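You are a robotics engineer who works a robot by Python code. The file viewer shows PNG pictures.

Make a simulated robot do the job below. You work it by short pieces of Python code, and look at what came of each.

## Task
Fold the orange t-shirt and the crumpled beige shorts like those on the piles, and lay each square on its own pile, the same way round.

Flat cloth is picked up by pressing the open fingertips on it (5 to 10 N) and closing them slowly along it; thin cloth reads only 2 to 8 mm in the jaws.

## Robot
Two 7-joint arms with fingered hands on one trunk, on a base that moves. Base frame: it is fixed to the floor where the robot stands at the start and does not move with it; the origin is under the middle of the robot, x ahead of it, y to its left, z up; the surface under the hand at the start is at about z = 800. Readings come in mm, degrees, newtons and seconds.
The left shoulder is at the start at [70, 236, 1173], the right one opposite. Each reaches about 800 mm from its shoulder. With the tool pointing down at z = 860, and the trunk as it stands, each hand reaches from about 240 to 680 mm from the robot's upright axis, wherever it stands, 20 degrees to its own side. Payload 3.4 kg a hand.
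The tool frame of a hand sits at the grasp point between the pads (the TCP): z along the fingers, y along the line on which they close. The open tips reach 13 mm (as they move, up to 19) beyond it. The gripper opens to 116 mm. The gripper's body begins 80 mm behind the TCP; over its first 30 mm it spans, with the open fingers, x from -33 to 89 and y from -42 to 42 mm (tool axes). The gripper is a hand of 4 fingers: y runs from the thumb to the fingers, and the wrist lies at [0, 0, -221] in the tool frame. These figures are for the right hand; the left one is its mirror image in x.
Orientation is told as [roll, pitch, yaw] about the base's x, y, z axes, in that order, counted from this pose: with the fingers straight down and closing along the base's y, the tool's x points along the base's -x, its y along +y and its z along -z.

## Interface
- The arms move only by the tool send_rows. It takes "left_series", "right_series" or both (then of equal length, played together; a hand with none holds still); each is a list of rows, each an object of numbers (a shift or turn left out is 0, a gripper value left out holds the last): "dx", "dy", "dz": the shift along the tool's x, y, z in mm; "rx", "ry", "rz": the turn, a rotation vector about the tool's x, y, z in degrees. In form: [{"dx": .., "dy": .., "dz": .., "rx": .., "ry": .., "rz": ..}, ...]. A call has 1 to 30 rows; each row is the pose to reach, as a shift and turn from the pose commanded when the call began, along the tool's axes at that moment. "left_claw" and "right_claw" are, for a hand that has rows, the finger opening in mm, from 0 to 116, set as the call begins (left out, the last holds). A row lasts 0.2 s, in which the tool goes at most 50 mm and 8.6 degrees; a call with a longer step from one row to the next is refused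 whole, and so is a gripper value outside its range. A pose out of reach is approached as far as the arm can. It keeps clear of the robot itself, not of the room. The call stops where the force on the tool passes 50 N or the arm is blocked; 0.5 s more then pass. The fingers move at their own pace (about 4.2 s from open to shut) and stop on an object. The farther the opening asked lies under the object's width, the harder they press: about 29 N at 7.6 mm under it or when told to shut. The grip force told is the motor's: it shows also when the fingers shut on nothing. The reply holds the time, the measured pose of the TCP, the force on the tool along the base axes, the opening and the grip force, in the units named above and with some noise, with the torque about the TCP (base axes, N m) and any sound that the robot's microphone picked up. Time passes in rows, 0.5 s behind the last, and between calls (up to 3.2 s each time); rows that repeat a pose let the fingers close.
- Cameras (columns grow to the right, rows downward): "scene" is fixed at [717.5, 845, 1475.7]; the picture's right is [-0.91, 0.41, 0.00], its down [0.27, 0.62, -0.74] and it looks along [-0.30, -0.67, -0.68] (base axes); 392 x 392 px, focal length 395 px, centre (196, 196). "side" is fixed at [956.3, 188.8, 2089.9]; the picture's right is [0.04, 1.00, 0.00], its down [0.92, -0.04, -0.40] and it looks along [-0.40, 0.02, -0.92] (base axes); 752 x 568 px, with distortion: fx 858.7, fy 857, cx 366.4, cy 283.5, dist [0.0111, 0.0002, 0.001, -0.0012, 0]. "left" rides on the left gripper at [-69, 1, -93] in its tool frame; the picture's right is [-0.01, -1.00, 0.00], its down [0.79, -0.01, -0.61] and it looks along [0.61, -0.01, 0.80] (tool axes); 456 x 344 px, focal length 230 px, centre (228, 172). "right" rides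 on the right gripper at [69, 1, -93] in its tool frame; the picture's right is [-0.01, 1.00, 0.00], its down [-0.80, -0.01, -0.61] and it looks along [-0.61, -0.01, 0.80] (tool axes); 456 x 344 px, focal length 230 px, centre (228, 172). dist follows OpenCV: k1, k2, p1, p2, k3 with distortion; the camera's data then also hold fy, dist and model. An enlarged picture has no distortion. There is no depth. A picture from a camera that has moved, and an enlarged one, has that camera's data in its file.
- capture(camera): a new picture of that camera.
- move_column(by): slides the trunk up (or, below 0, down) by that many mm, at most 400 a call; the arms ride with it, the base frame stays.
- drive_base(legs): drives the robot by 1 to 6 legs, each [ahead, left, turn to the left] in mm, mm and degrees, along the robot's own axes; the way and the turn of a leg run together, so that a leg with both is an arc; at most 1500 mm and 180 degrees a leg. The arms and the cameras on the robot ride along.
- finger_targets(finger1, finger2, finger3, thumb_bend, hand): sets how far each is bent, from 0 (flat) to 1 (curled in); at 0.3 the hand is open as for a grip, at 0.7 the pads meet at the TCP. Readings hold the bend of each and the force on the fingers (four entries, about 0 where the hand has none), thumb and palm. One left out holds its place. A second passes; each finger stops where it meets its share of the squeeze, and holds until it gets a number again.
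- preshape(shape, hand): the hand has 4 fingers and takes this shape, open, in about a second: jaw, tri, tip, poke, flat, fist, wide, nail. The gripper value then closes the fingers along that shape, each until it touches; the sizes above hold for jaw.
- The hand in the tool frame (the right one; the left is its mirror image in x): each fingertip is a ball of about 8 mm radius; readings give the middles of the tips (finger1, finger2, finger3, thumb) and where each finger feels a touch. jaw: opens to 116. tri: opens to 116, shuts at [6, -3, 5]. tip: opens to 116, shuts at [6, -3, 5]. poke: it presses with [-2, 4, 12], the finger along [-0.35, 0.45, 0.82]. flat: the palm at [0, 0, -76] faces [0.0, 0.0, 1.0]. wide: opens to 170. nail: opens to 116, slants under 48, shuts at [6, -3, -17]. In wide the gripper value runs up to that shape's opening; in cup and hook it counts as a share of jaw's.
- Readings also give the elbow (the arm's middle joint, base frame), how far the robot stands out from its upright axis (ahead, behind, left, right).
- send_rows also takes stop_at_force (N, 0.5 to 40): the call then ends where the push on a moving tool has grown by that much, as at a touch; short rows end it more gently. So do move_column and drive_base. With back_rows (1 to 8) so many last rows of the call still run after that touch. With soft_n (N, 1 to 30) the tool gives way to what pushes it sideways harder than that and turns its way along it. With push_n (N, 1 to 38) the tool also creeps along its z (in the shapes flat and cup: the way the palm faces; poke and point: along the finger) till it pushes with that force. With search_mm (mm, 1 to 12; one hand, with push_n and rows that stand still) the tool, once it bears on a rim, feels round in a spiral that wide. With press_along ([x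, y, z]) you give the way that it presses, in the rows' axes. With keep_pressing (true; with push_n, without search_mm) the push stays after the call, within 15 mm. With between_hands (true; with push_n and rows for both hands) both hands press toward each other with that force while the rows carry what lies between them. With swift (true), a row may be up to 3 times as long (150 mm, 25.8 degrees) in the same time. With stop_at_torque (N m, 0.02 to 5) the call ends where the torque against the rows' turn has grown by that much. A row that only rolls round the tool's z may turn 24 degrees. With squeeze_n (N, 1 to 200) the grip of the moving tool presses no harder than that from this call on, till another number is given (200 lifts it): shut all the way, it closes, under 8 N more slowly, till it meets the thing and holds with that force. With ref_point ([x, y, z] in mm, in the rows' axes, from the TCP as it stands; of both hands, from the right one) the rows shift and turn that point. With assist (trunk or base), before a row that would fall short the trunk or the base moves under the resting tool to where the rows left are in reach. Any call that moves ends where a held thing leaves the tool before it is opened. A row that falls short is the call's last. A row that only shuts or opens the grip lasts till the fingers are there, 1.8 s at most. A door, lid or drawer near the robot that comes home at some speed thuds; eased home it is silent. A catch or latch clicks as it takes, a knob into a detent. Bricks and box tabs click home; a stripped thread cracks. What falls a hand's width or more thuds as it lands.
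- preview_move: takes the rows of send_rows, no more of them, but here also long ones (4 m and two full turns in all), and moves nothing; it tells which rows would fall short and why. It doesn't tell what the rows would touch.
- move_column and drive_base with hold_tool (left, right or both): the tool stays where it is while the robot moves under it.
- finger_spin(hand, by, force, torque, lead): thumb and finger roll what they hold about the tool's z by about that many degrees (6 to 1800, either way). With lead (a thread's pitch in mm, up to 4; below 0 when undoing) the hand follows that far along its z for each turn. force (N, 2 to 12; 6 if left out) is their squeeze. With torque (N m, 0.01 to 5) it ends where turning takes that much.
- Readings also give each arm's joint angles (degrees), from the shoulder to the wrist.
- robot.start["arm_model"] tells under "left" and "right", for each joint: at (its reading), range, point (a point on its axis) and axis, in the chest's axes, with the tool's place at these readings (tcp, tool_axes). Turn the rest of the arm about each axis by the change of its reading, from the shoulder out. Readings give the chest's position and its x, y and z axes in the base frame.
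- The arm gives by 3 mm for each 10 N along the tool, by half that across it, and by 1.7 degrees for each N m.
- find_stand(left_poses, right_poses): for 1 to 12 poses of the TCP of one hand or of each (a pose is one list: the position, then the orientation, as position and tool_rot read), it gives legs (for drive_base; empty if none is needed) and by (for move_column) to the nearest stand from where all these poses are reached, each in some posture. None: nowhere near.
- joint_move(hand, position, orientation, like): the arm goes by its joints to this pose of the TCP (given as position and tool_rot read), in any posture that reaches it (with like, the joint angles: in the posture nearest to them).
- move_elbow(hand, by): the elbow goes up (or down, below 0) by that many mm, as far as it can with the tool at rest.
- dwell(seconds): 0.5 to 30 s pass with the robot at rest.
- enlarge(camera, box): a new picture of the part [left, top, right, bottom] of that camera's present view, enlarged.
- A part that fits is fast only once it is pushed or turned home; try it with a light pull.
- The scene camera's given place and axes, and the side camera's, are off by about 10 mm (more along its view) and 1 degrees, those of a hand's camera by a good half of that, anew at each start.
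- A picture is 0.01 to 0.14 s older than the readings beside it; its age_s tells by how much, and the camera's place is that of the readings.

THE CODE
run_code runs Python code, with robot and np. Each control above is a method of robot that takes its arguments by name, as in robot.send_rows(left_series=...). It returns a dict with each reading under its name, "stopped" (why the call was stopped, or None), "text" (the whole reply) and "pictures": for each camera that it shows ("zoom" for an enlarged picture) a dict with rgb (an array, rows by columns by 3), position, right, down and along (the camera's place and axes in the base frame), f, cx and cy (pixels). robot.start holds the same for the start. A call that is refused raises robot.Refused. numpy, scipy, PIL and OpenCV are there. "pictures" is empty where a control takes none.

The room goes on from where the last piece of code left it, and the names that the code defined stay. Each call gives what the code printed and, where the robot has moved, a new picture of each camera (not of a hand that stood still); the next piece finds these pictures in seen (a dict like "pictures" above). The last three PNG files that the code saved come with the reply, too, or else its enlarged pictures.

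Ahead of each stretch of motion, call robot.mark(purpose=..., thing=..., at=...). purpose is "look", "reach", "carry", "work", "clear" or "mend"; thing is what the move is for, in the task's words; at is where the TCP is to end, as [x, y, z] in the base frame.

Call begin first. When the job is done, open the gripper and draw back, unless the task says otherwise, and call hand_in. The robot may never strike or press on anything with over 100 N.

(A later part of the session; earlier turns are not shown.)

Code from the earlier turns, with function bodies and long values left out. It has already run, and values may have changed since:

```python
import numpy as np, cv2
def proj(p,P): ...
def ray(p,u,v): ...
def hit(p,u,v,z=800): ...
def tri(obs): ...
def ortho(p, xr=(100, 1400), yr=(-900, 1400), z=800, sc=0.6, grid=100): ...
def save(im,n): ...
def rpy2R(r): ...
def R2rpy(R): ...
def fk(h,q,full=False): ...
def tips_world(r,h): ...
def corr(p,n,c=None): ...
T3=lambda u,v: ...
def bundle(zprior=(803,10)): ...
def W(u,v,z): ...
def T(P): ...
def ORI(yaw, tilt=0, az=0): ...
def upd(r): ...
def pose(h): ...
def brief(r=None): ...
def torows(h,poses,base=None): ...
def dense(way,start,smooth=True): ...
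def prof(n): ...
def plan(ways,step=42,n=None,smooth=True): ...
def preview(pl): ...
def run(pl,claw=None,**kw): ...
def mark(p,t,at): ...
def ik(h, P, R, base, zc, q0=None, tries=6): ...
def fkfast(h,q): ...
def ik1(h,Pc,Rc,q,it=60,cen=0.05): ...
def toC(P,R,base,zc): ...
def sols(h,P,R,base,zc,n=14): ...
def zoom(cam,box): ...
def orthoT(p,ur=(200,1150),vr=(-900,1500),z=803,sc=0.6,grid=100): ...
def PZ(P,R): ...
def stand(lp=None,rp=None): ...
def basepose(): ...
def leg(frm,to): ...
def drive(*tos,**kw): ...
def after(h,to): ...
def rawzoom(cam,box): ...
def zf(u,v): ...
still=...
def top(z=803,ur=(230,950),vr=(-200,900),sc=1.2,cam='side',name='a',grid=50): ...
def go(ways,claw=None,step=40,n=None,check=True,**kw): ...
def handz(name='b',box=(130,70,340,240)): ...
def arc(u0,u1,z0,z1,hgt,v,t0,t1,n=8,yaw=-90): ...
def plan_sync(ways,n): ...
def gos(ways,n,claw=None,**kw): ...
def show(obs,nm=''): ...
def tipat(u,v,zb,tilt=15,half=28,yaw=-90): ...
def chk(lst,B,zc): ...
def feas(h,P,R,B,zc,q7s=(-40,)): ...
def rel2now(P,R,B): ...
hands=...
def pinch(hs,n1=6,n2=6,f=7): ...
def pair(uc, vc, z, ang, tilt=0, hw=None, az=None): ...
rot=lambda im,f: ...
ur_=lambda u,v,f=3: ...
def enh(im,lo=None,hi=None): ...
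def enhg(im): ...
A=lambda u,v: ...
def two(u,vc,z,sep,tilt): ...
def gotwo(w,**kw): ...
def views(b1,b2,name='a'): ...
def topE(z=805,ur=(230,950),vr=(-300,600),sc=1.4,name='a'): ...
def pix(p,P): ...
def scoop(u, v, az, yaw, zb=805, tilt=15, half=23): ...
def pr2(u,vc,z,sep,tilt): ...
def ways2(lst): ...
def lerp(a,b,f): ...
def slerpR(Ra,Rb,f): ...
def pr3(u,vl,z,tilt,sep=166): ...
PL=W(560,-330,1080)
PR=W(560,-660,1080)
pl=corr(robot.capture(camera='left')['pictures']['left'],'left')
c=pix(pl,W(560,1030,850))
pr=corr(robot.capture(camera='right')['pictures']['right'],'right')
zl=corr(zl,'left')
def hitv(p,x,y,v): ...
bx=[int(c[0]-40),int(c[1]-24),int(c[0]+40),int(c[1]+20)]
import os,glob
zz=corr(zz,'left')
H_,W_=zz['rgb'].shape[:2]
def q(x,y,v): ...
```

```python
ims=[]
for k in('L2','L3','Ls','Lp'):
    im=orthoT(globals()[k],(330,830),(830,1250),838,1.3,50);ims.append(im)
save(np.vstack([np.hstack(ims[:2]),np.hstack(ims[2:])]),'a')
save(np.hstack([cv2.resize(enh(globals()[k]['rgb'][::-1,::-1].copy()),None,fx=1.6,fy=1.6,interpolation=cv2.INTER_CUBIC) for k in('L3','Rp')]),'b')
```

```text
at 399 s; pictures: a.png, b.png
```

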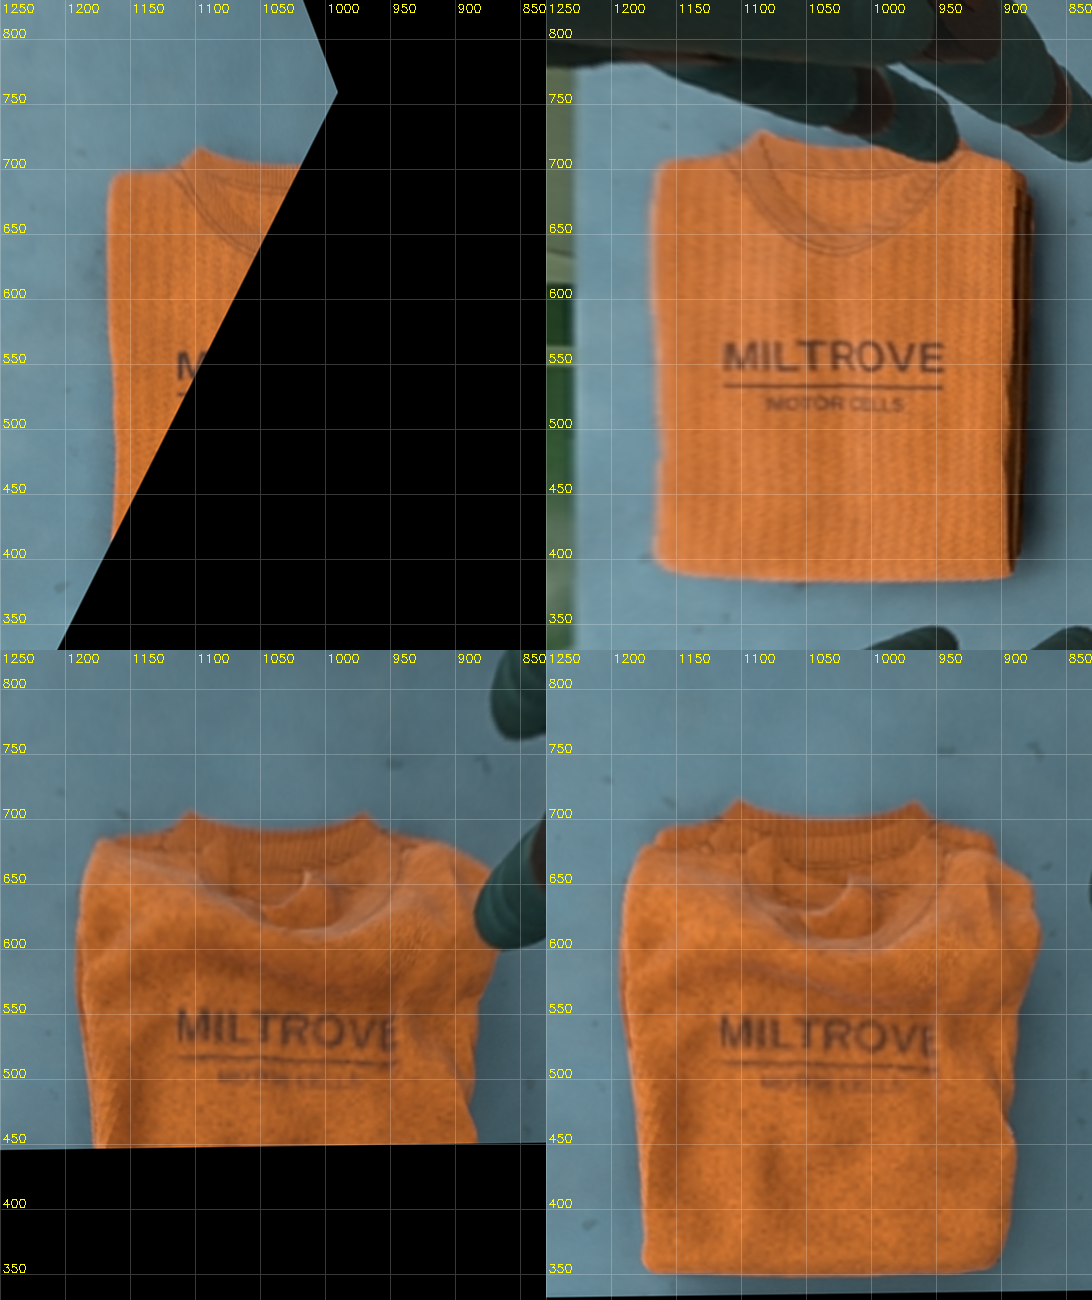

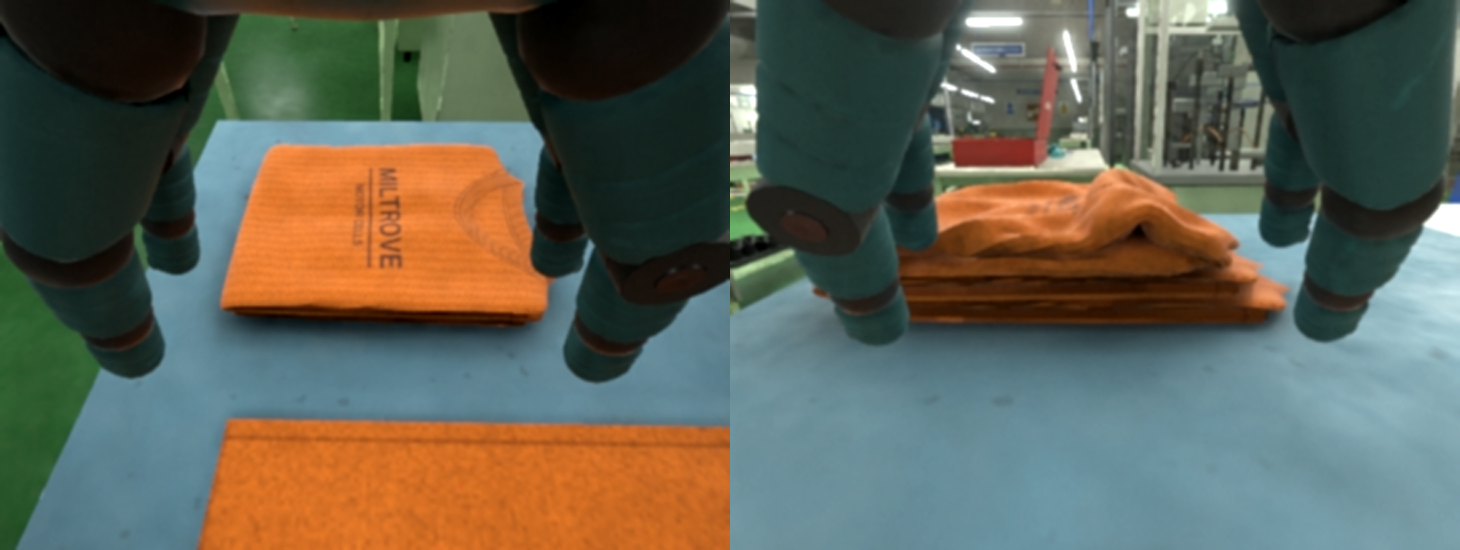

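```python
mark('reach','orange t-shirt',W(600,935,900))
r=drive((170,950,0));brief()
pr=corr(robot.capture(camera='right')['pictures']['right'],'right');pl=corr(robot.capture(camera='left')['pictures']['left'],'left')
RA,LA=pr,pl
save(np.hstack([cv2.resize(enh(p_['rgb'][::-1,::-1].copy()),None,fx=1.7,fy=1.7,interpolation=cv2.INTER_CUBIC) for p_ in(pl,pr)]),'b')
hands((330,830),(830,1250),870,1.7,'a')
```

```text
left uvz [ 504.7 1123.6 1079.4] rot [2.4, 13.6, -78.4] F [-0.1, 0.6, -0.2] w 80.3 g 0.0 q [116, 45, -94, 128, 110, -103, 83]
right uvz [ 508.5  794.  1078.3] rot [-8.2, -0.2, 101.2] F [-1.1, 0.3, -0.2] w 80.2 g 0.0 q [99, 59, -74, 137, 102, -101, -101]
t 406.7 stopped None base [168.3 965.9] 0.0 chest z 1189.8
at 407 s; pictures: scene, right, left, side, b.png, a.png
```

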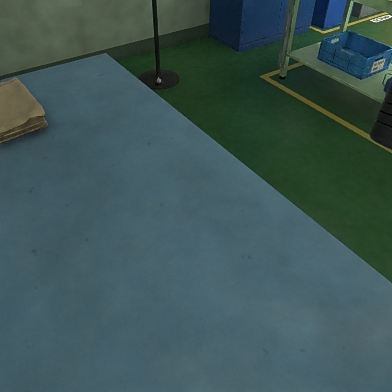

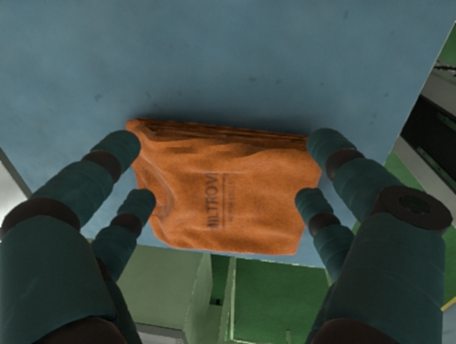

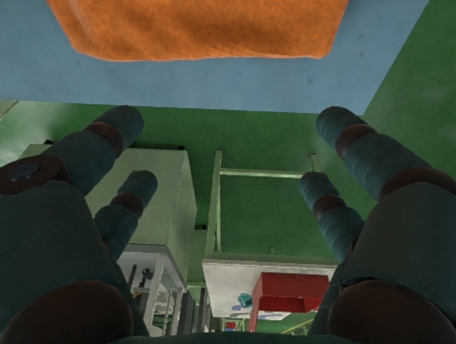

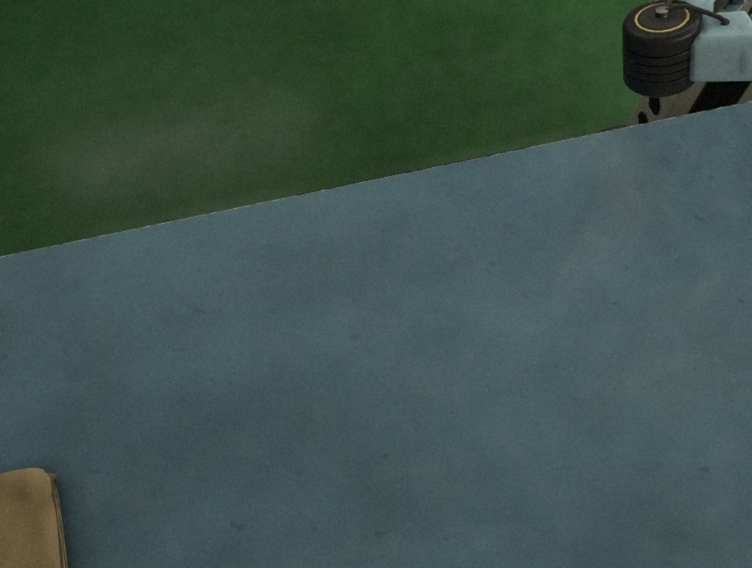

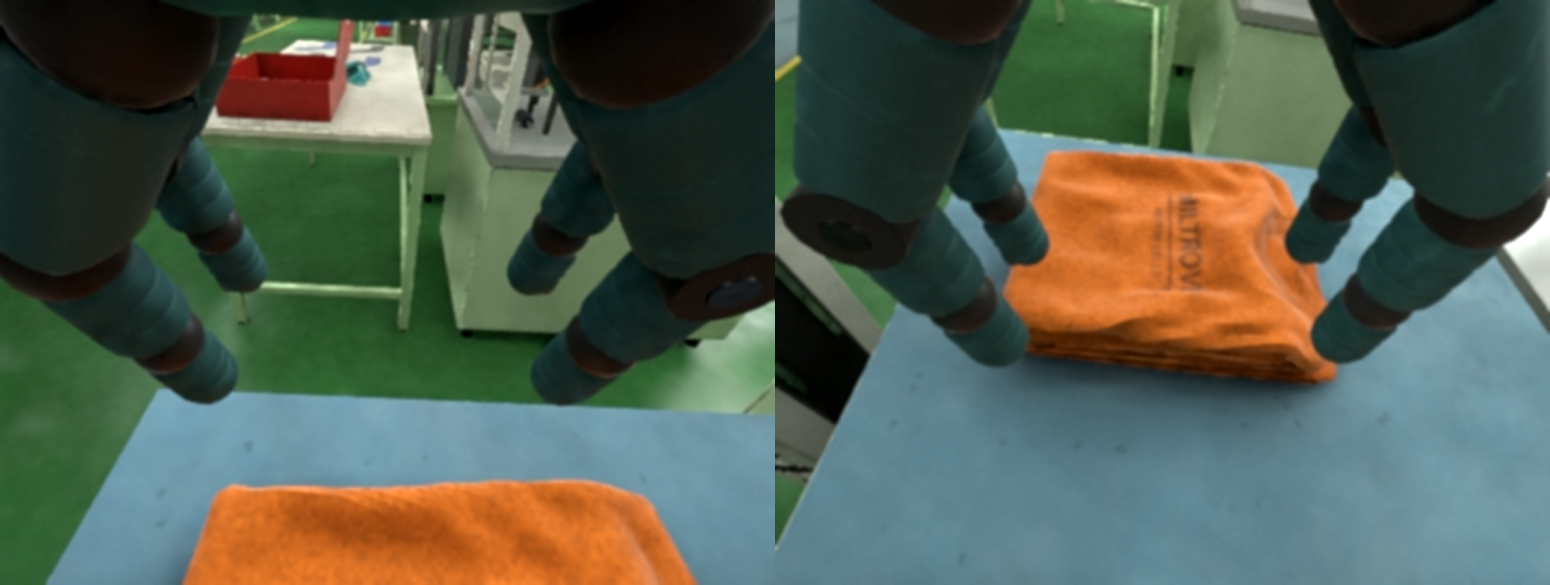

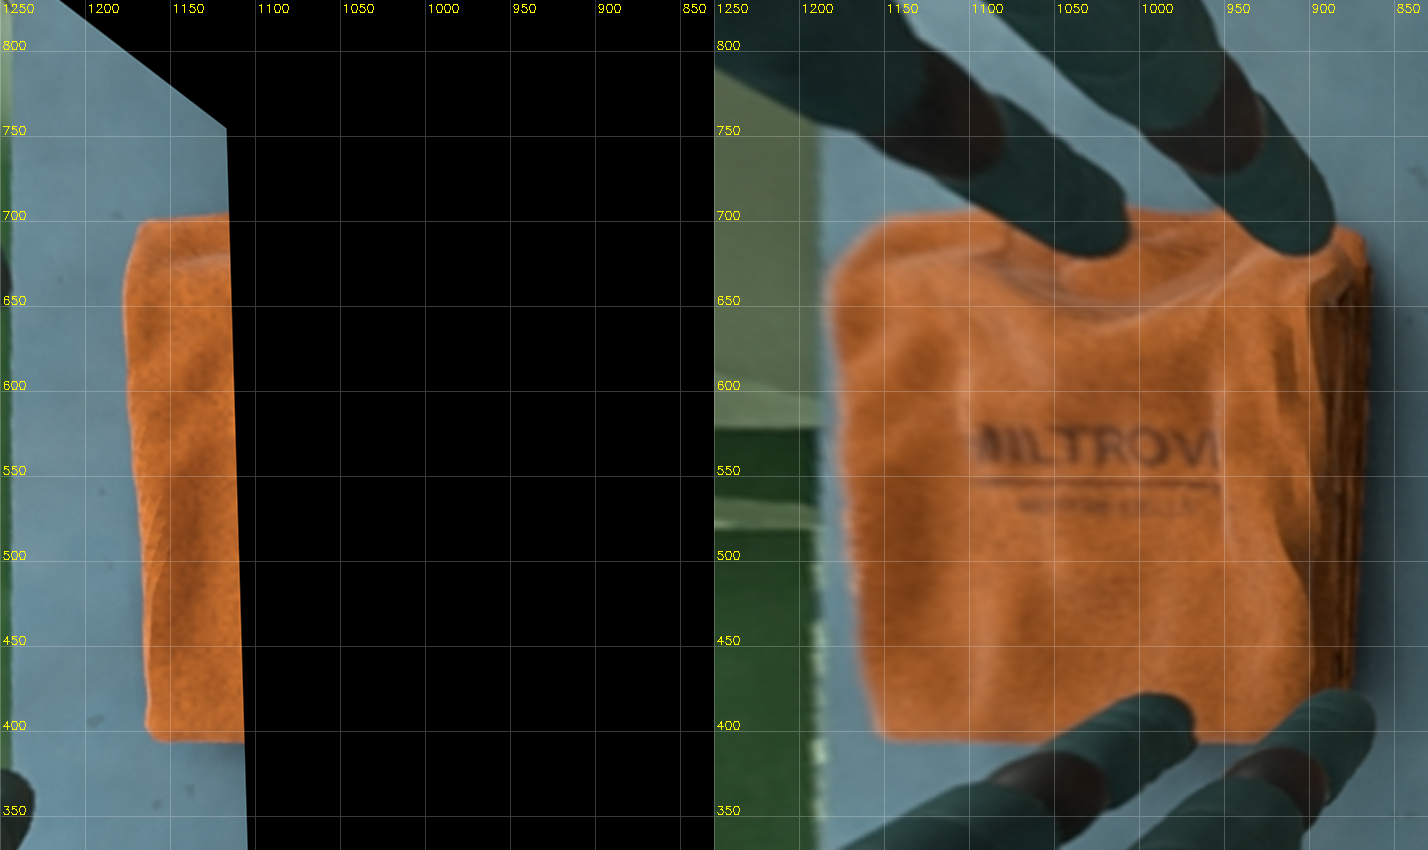

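```python
mark('work','orange t-shirt',W(608,935,872))
r=go(ways2([pr3(596,1138,950,0,215),pr3(608,1140,880,0,205)]),step=32)
if r is not None:
    r=still(['left','right'],8,push_n=6);brief()
    mark('work','orange t-shirt',W(470,937,872))
    r=go(ways2([pr3(608,1140,915,0,205),pr3(540,1138,930,0,202),pr3(470,1136,912,0,199),pr3(470,1136,875,0,199)]),step=26)
    if r is not None:
        r=still(['left','right'],7,push_n=6);brief()
        mark('clear','orange t-shirt',W(508,794,1078))
        r=go({'left':[(W(470,1136,920),ORI(-90)),(W(505,1124,1079),ORI(-90,4,0))],'right':[(W(470,937,920),ORI(90)),(W(508,794,1078),ORI(90,8,0))]},step=32)
        pr=corr(robot.capture(camera='right')['pictures']['right'],'right')
        zr=corr(robot.enlarge(camera='right',box=[110,95,350,275])['pictures']['zoom'],'right')
        old=cv2.resize(RA['rgb'][95:275,110:350],(456,344),interpolation=cv2.INTER_CUBIC)
        save(np.hstack([cv2.resize(enh(i[::-1,::-1].copy()),None,fx=1.7,fy=1.7,interpolation=cv2.INTER_CUBIC) for i in(old,zr['rgb'])]),'b')
        hands((330,830),(830,1250),866,1.7,'a')
```

```text
left uvz [ 608.4 1140.3  880.2] rot [-0.1, -0.2, -79.2] F [0.2, -0.1, 1.0] w 80.3 g 0.0 q [91, 48, -106, 109, 85, -75, 62]
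right uvz [608.  935.4 880.1] rot [0.1, 0.2, 100.7] F [-0.7, 0.6, -0.2] w 80.2 g 0.1 q [80, 22, -94, 96, 80, -84, -105]
t 410.1 stopped None base [168.3 965.9] 0.0 chest z 1189.4
left uvz [ 608.3 1140.4  870.9] rot [-0.1, -0.2, -79.2] F [0.1, -0.3, 0.8] w 80.5 g 0.0 q [90, 48, -107, 108, 84, -74, 62]
right uvz [607.8 935.1 868.2] rot [0.0, 0.2, 100.7] F [-0.4, 0.4, 1.6] w 80.2 g 0.1 q [79, 22, -94, 95, 79, -82, -105]
t 412.2 stopped None base [168.3 965.9] 0.0 chest z 1189.4
left uvz [ 469.9 1136.2  874.2] rot [0.2, 0.1, -79.2] F [0.0, 0.2, 0.3] w 79.7 g 0.0 q [89, 59, -112, 139, 72, -76, 82]
right uvz [469.5 936.7 874.1] rot [0.1, 0.2, 100.7] F [-0.5, 0.1, 0.3] w 80.2 g 0.1 q [78, 26, -98, 124, 73, -85, -80]
t 415.0 stopped None base [168.3 965.9] 0.0 chest z 1190.2
left uvz [ 469.7 1135.9  864.3] rot [0.2, 0.1, -79.2] F [0.1, 0.3, 1.8] w 81.0 g 0.0 q [88, 59, -112, 139, 70, -75, 82]
right uvz [470.1 936.5 863.7] rot [0.1, 0.2, 100.7] F [-0.9, -0.1, 2.4] w 80.2 g 0.1 q [77, 26, -99, 123, 72, -84, -81]
t 416.7 stopped None base [168.3 965.9] 0.0 chest z 1190.2
left uvz [ 505.2 1124.1 1078.2] rot [4.0, 0.0, -79.6] F [-0.3, -0.1, 0.0] w 79.7 g 0.1 q [112, 57, -88, 133, 109, -96, 77]
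right uvz [ 507.1  793.3 1076. ] rot [-8.0, -0.4, 100.9] F [-1.0, 0.3, -0.5] w 80.2 g 0.1 q [95, 59, -71, 137, 102, -102, -101]
t 420.2 stopped None base [168.3 965.9] 0.0 chest z 1189.3
at 420 s; pictures: scene, left, side, b.png, a.png
```

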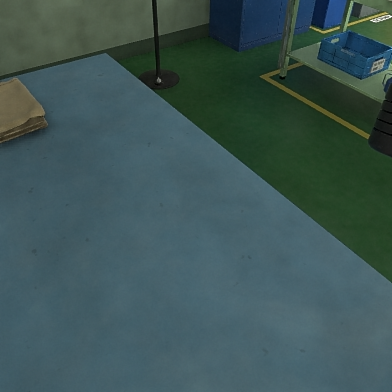

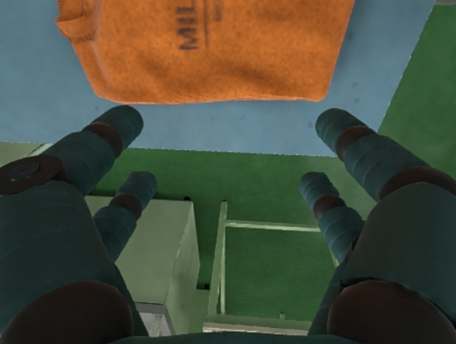

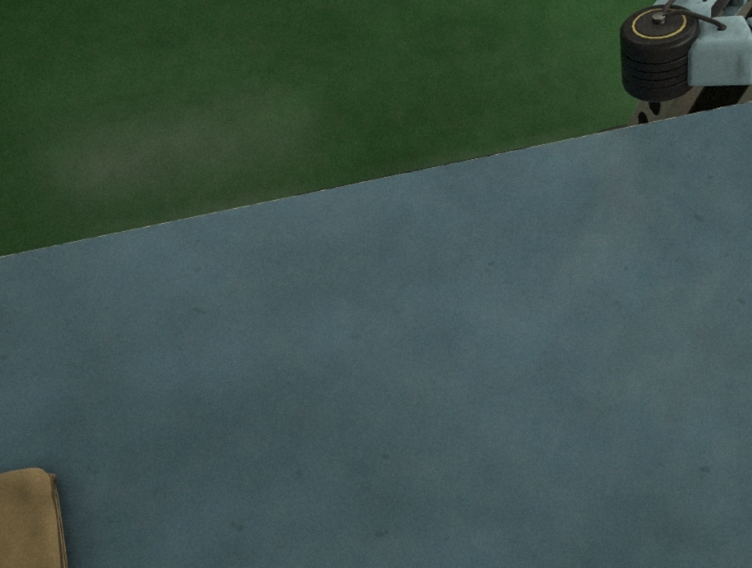

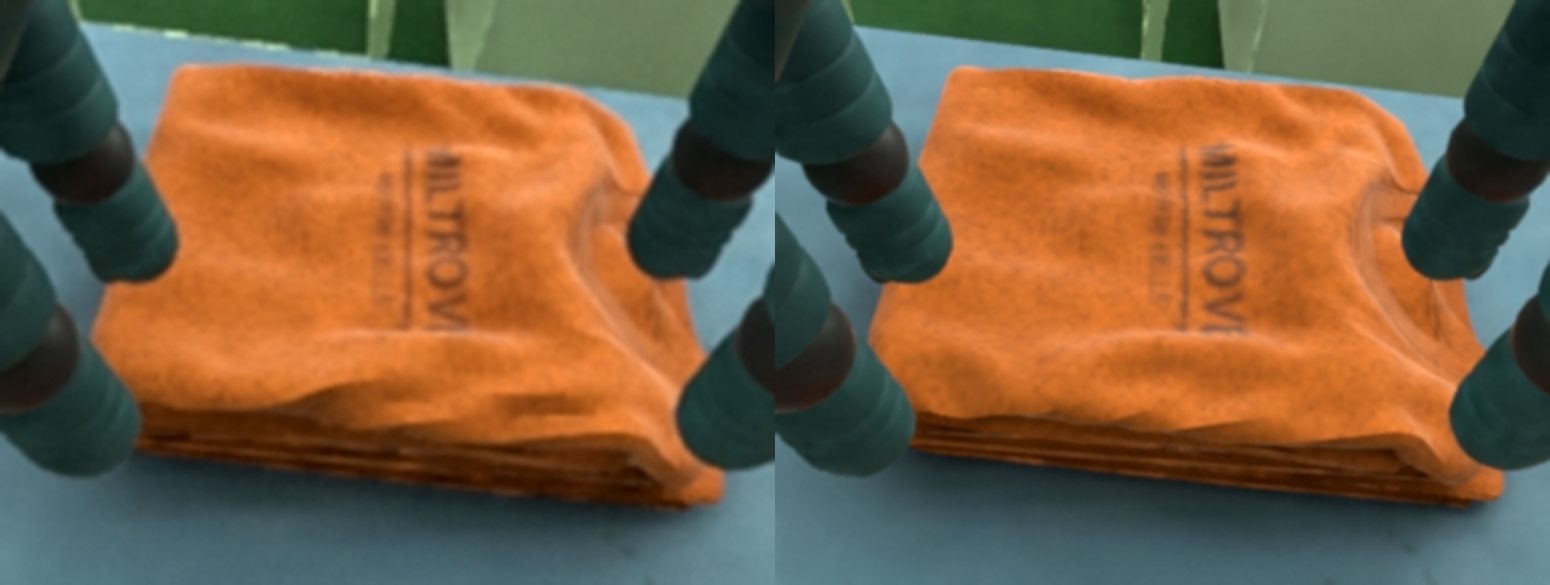

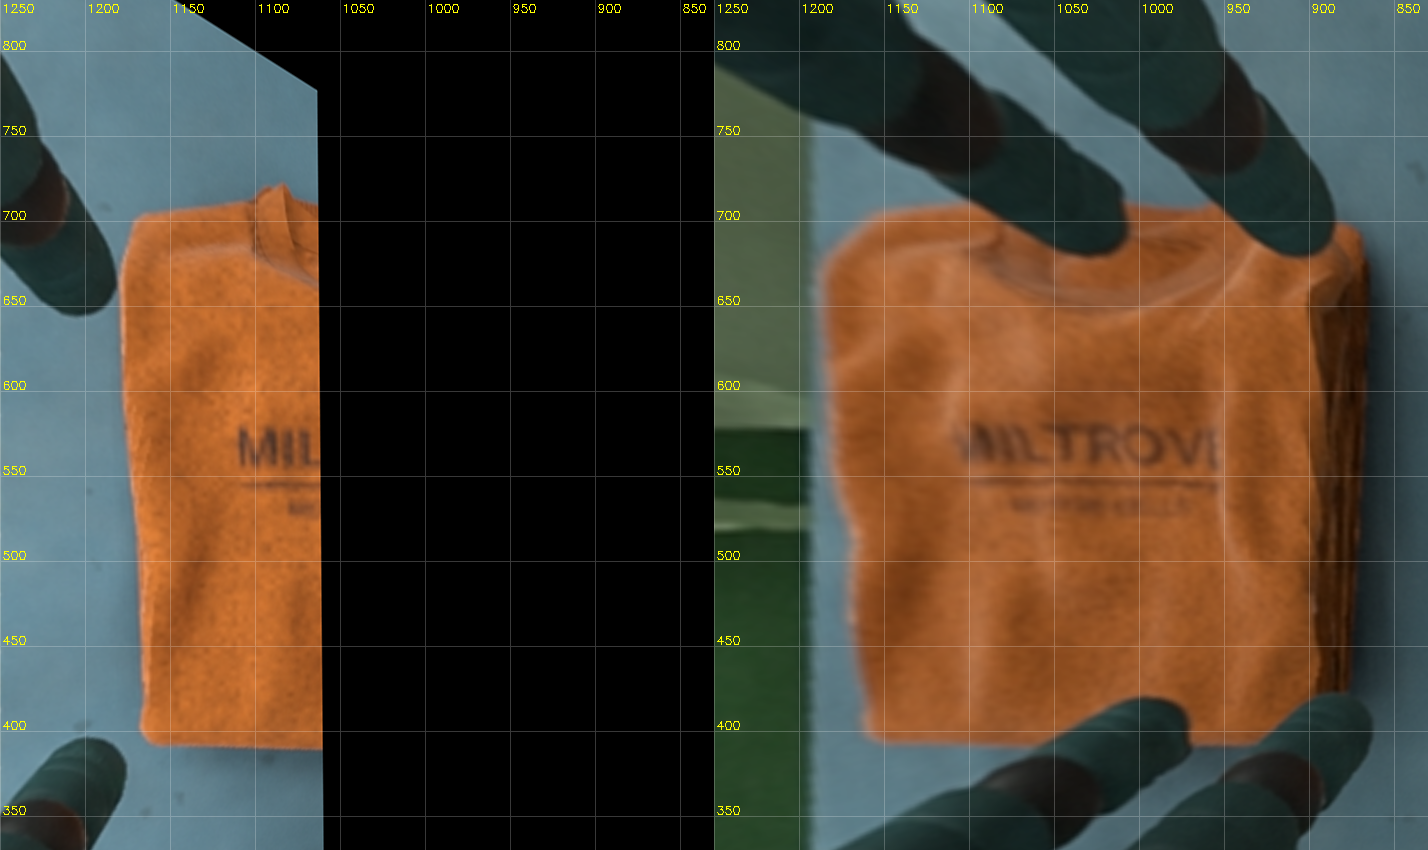

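Request:
hand_in()

```text
Handed in.
```

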